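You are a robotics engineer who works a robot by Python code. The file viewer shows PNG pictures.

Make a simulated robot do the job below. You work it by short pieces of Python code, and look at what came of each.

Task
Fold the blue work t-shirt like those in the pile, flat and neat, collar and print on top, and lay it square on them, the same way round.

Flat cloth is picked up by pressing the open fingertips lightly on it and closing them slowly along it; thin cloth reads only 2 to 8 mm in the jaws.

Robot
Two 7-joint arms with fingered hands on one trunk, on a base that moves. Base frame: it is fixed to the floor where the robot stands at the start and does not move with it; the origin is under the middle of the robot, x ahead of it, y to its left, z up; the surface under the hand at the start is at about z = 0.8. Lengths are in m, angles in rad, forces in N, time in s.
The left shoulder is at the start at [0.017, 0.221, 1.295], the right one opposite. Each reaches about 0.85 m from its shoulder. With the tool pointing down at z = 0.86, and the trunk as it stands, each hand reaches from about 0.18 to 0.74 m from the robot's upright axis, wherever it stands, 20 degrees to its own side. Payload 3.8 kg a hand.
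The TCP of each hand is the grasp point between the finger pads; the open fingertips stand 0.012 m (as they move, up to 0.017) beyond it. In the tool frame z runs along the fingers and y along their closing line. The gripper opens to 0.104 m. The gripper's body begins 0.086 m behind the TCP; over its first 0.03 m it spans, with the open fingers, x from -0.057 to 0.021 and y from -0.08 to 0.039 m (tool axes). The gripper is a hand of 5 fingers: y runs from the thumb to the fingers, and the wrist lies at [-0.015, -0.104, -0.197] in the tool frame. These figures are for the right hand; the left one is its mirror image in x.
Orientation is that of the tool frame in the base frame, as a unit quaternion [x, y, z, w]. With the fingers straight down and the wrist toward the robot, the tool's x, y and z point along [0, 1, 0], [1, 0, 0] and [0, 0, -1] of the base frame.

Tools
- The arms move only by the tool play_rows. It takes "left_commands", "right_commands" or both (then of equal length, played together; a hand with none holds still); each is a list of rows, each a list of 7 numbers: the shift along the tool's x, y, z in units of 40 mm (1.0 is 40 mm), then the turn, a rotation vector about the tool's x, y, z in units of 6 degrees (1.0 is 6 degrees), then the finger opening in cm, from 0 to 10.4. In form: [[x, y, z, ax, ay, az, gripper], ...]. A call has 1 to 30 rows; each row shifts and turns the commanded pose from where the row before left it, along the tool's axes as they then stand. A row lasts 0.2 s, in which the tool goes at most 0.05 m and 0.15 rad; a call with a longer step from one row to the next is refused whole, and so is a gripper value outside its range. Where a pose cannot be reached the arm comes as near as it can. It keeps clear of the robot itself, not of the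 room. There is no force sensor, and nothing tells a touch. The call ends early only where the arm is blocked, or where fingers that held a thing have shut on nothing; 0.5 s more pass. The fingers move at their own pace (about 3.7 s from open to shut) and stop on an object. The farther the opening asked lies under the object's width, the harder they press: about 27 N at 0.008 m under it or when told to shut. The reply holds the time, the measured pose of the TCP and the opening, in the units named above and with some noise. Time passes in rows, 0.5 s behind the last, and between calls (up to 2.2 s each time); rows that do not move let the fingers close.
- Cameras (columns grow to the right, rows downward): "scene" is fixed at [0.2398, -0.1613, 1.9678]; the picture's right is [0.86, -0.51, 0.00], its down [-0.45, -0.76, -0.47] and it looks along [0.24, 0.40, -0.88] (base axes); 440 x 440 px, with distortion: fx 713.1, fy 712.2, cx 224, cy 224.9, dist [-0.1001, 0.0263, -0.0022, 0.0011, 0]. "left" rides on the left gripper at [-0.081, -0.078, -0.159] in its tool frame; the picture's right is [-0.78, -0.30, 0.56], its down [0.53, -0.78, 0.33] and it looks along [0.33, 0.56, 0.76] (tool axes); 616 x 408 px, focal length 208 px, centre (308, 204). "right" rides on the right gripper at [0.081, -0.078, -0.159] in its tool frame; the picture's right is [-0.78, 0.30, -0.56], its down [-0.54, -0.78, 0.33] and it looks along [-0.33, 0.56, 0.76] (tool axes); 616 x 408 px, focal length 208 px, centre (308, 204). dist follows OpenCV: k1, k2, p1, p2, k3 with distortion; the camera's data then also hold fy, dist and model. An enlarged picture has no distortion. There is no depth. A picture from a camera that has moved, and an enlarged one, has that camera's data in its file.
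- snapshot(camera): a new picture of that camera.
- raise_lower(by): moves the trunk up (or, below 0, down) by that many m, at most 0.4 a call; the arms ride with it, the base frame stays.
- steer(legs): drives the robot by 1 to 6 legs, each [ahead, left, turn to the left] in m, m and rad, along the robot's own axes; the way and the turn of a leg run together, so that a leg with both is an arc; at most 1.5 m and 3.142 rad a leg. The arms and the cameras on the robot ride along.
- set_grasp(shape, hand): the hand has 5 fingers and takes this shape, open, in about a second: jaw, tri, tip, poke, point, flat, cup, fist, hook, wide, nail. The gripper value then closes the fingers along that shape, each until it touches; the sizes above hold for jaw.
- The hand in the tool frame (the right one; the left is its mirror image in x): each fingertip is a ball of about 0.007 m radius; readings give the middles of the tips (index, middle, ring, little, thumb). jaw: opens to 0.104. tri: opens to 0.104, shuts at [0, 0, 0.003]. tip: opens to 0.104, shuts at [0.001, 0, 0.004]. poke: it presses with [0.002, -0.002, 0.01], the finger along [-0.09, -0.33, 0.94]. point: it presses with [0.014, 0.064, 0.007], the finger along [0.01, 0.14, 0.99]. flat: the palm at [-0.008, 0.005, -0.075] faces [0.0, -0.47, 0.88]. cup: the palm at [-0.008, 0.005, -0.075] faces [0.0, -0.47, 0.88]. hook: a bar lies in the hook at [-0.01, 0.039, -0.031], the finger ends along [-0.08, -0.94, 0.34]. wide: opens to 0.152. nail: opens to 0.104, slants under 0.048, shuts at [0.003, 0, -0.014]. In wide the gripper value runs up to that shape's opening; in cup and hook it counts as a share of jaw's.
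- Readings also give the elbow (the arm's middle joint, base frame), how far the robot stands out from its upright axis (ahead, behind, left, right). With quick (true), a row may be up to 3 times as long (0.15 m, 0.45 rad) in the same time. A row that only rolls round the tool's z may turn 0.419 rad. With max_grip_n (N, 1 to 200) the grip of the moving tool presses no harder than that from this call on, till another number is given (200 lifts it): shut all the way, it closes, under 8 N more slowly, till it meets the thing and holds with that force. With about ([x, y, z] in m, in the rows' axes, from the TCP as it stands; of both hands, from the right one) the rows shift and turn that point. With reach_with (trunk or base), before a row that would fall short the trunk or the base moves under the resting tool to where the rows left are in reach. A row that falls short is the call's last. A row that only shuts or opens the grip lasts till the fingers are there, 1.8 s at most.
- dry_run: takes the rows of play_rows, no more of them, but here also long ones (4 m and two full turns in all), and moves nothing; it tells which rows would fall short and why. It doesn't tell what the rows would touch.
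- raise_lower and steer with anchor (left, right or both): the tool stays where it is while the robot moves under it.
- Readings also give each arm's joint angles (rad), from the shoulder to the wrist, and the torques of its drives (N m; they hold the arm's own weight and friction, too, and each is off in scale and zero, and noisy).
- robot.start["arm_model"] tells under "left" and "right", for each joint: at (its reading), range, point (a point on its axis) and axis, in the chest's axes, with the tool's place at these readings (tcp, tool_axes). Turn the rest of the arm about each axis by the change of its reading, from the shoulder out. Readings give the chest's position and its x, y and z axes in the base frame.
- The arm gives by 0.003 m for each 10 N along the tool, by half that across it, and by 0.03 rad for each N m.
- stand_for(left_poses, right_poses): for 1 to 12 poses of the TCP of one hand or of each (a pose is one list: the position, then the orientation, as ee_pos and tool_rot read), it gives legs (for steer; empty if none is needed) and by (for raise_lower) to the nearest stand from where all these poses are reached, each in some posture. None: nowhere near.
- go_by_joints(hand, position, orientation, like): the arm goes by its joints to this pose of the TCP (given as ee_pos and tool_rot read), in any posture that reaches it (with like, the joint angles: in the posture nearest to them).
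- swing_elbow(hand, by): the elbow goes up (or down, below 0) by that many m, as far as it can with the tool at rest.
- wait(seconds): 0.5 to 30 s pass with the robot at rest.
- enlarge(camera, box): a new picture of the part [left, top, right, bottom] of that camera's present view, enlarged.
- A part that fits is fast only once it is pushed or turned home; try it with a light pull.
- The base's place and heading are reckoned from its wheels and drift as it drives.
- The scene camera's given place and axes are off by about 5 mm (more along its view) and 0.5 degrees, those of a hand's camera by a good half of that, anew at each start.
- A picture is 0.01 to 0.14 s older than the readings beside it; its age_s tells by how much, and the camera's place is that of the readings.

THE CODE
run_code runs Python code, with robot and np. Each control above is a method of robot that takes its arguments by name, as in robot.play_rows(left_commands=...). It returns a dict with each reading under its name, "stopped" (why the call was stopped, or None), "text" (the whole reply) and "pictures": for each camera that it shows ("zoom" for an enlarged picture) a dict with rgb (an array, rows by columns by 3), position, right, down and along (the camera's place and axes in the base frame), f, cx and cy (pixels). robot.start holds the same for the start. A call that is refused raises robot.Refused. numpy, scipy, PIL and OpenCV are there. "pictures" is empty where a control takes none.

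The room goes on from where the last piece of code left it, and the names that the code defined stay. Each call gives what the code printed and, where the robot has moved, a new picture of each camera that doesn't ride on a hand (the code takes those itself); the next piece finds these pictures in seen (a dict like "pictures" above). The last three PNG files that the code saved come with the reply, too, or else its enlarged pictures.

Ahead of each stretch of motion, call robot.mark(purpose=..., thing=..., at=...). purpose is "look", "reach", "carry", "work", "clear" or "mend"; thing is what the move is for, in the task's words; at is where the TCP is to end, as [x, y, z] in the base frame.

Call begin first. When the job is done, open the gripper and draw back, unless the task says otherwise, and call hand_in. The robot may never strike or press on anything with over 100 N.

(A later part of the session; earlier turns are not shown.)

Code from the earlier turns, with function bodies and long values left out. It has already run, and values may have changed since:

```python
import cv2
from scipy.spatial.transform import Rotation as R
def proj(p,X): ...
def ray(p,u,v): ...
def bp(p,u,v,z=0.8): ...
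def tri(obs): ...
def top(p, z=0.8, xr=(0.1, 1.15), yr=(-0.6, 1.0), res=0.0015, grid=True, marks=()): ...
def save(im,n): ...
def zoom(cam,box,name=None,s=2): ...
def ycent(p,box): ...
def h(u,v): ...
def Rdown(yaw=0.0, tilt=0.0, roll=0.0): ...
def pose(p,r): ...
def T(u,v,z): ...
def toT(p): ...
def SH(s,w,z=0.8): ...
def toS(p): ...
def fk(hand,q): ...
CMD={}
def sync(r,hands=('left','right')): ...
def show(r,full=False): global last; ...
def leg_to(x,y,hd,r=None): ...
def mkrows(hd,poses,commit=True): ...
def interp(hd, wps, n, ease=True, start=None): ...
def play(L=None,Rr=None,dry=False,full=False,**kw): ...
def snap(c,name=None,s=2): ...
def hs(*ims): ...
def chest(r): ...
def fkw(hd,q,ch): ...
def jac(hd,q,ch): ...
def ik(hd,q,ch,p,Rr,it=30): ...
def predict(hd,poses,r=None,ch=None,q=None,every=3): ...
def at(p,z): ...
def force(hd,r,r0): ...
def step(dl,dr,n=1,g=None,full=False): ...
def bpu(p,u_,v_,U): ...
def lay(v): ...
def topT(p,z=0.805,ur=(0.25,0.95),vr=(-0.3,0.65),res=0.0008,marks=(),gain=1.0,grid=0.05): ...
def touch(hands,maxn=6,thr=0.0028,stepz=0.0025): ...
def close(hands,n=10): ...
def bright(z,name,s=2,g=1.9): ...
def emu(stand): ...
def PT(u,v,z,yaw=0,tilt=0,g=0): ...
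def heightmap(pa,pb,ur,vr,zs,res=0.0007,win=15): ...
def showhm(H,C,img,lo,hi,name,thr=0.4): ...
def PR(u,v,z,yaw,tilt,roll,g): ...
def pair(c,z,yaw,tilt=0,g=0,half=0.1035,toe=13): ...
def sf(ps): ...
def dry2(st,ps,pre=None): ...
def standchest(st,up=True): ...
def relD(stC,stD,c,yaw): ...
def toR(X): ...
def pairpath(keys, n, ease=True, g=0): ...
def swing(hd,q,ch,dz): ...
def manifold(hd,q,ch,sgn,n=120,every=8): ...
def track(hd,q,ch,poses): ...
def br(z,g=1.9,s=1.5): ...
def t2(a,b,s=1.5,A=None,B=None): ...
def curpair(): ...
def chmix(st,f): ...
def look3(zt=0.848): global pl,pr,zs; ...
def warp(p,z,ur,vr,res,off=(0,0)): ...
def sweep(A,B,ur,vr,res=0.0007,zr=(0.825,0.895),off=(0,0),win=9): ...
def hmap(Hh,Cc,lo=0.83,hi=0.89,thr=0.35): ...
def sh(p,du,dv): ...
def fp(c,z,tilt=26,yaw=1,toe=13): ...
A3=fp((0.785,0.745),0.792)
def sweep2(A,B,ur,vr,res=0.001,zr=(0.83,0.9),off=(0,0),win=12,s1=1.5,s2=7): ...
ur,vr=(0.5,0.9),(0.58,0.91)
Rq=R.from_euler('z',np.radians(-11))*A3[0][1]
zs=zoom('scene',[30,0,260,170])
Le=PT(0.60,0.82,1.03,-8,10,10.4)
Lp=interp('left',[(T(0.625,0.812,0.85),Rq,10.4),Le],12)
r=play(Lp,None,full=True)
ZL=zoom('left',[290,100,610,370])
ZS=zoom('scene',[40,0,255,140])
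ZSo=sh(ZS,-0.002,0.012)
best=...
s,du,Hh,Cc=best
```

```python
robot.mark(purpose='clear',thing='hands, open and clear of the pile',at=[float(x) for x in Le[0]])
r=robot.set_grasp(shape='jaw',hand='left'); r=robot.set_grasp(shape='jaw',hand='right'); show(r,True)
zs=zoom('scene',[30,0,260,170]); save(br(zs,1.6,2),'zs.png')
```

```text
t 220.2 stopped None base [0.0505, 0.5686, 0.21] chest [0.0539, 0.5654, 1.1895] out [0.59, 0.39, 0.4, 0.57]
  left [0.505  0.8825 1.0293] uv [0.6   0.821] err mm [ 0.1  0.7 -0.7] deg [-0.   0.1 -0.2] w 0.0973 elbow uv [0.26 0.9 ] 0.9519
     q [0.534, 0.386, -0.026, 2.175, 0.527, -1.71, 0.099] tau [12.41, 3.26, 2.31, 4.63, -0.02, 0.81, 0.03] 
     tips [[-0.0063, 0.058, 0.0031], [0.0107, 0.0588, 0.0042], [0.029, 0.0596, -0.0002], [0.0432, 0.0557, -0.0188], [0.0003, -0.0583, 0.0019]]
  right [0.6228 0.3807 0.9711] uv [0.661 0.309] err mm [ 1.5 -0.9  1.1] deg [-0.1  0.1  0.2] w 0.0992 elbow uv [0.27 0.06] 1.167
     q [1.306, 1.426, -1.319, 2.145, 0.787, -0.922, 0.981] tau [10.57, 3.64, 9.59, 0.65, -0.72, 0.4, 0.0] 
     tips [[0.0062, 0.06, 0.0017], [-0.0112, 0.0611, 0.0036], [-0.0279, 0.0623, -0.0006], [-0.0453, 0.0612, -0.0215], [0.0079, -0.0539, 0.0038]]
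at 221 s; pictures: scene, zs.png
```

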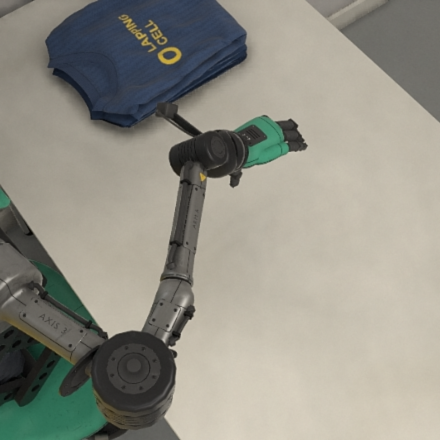

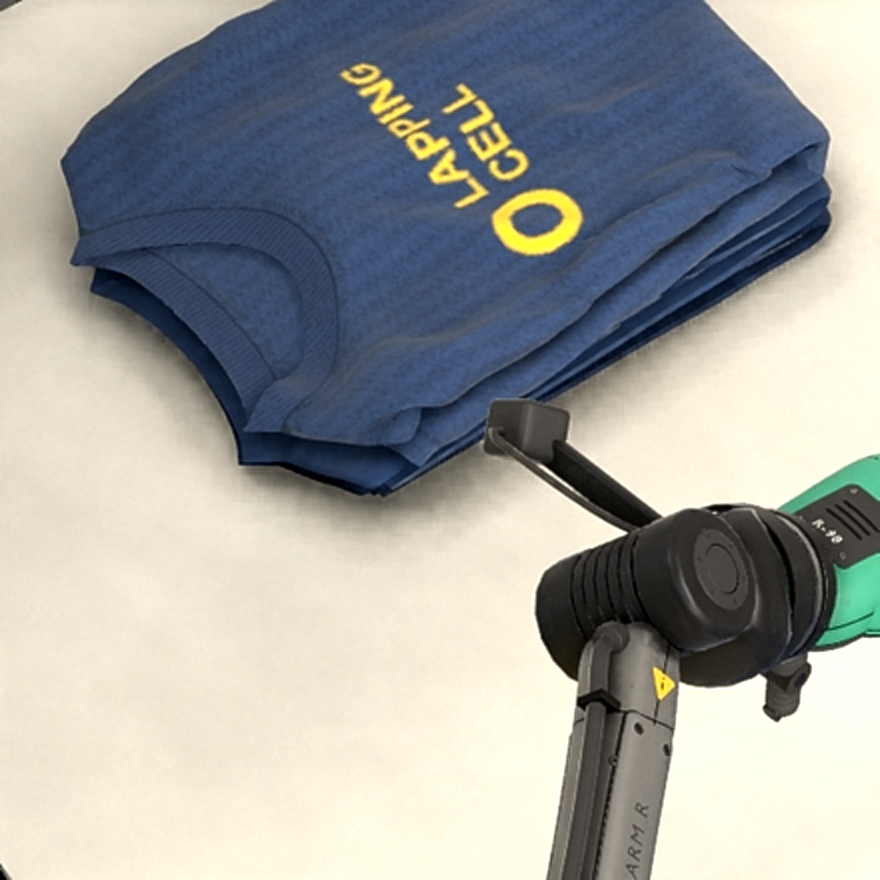

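Request:
hand_in()

```text
Handed in.
```

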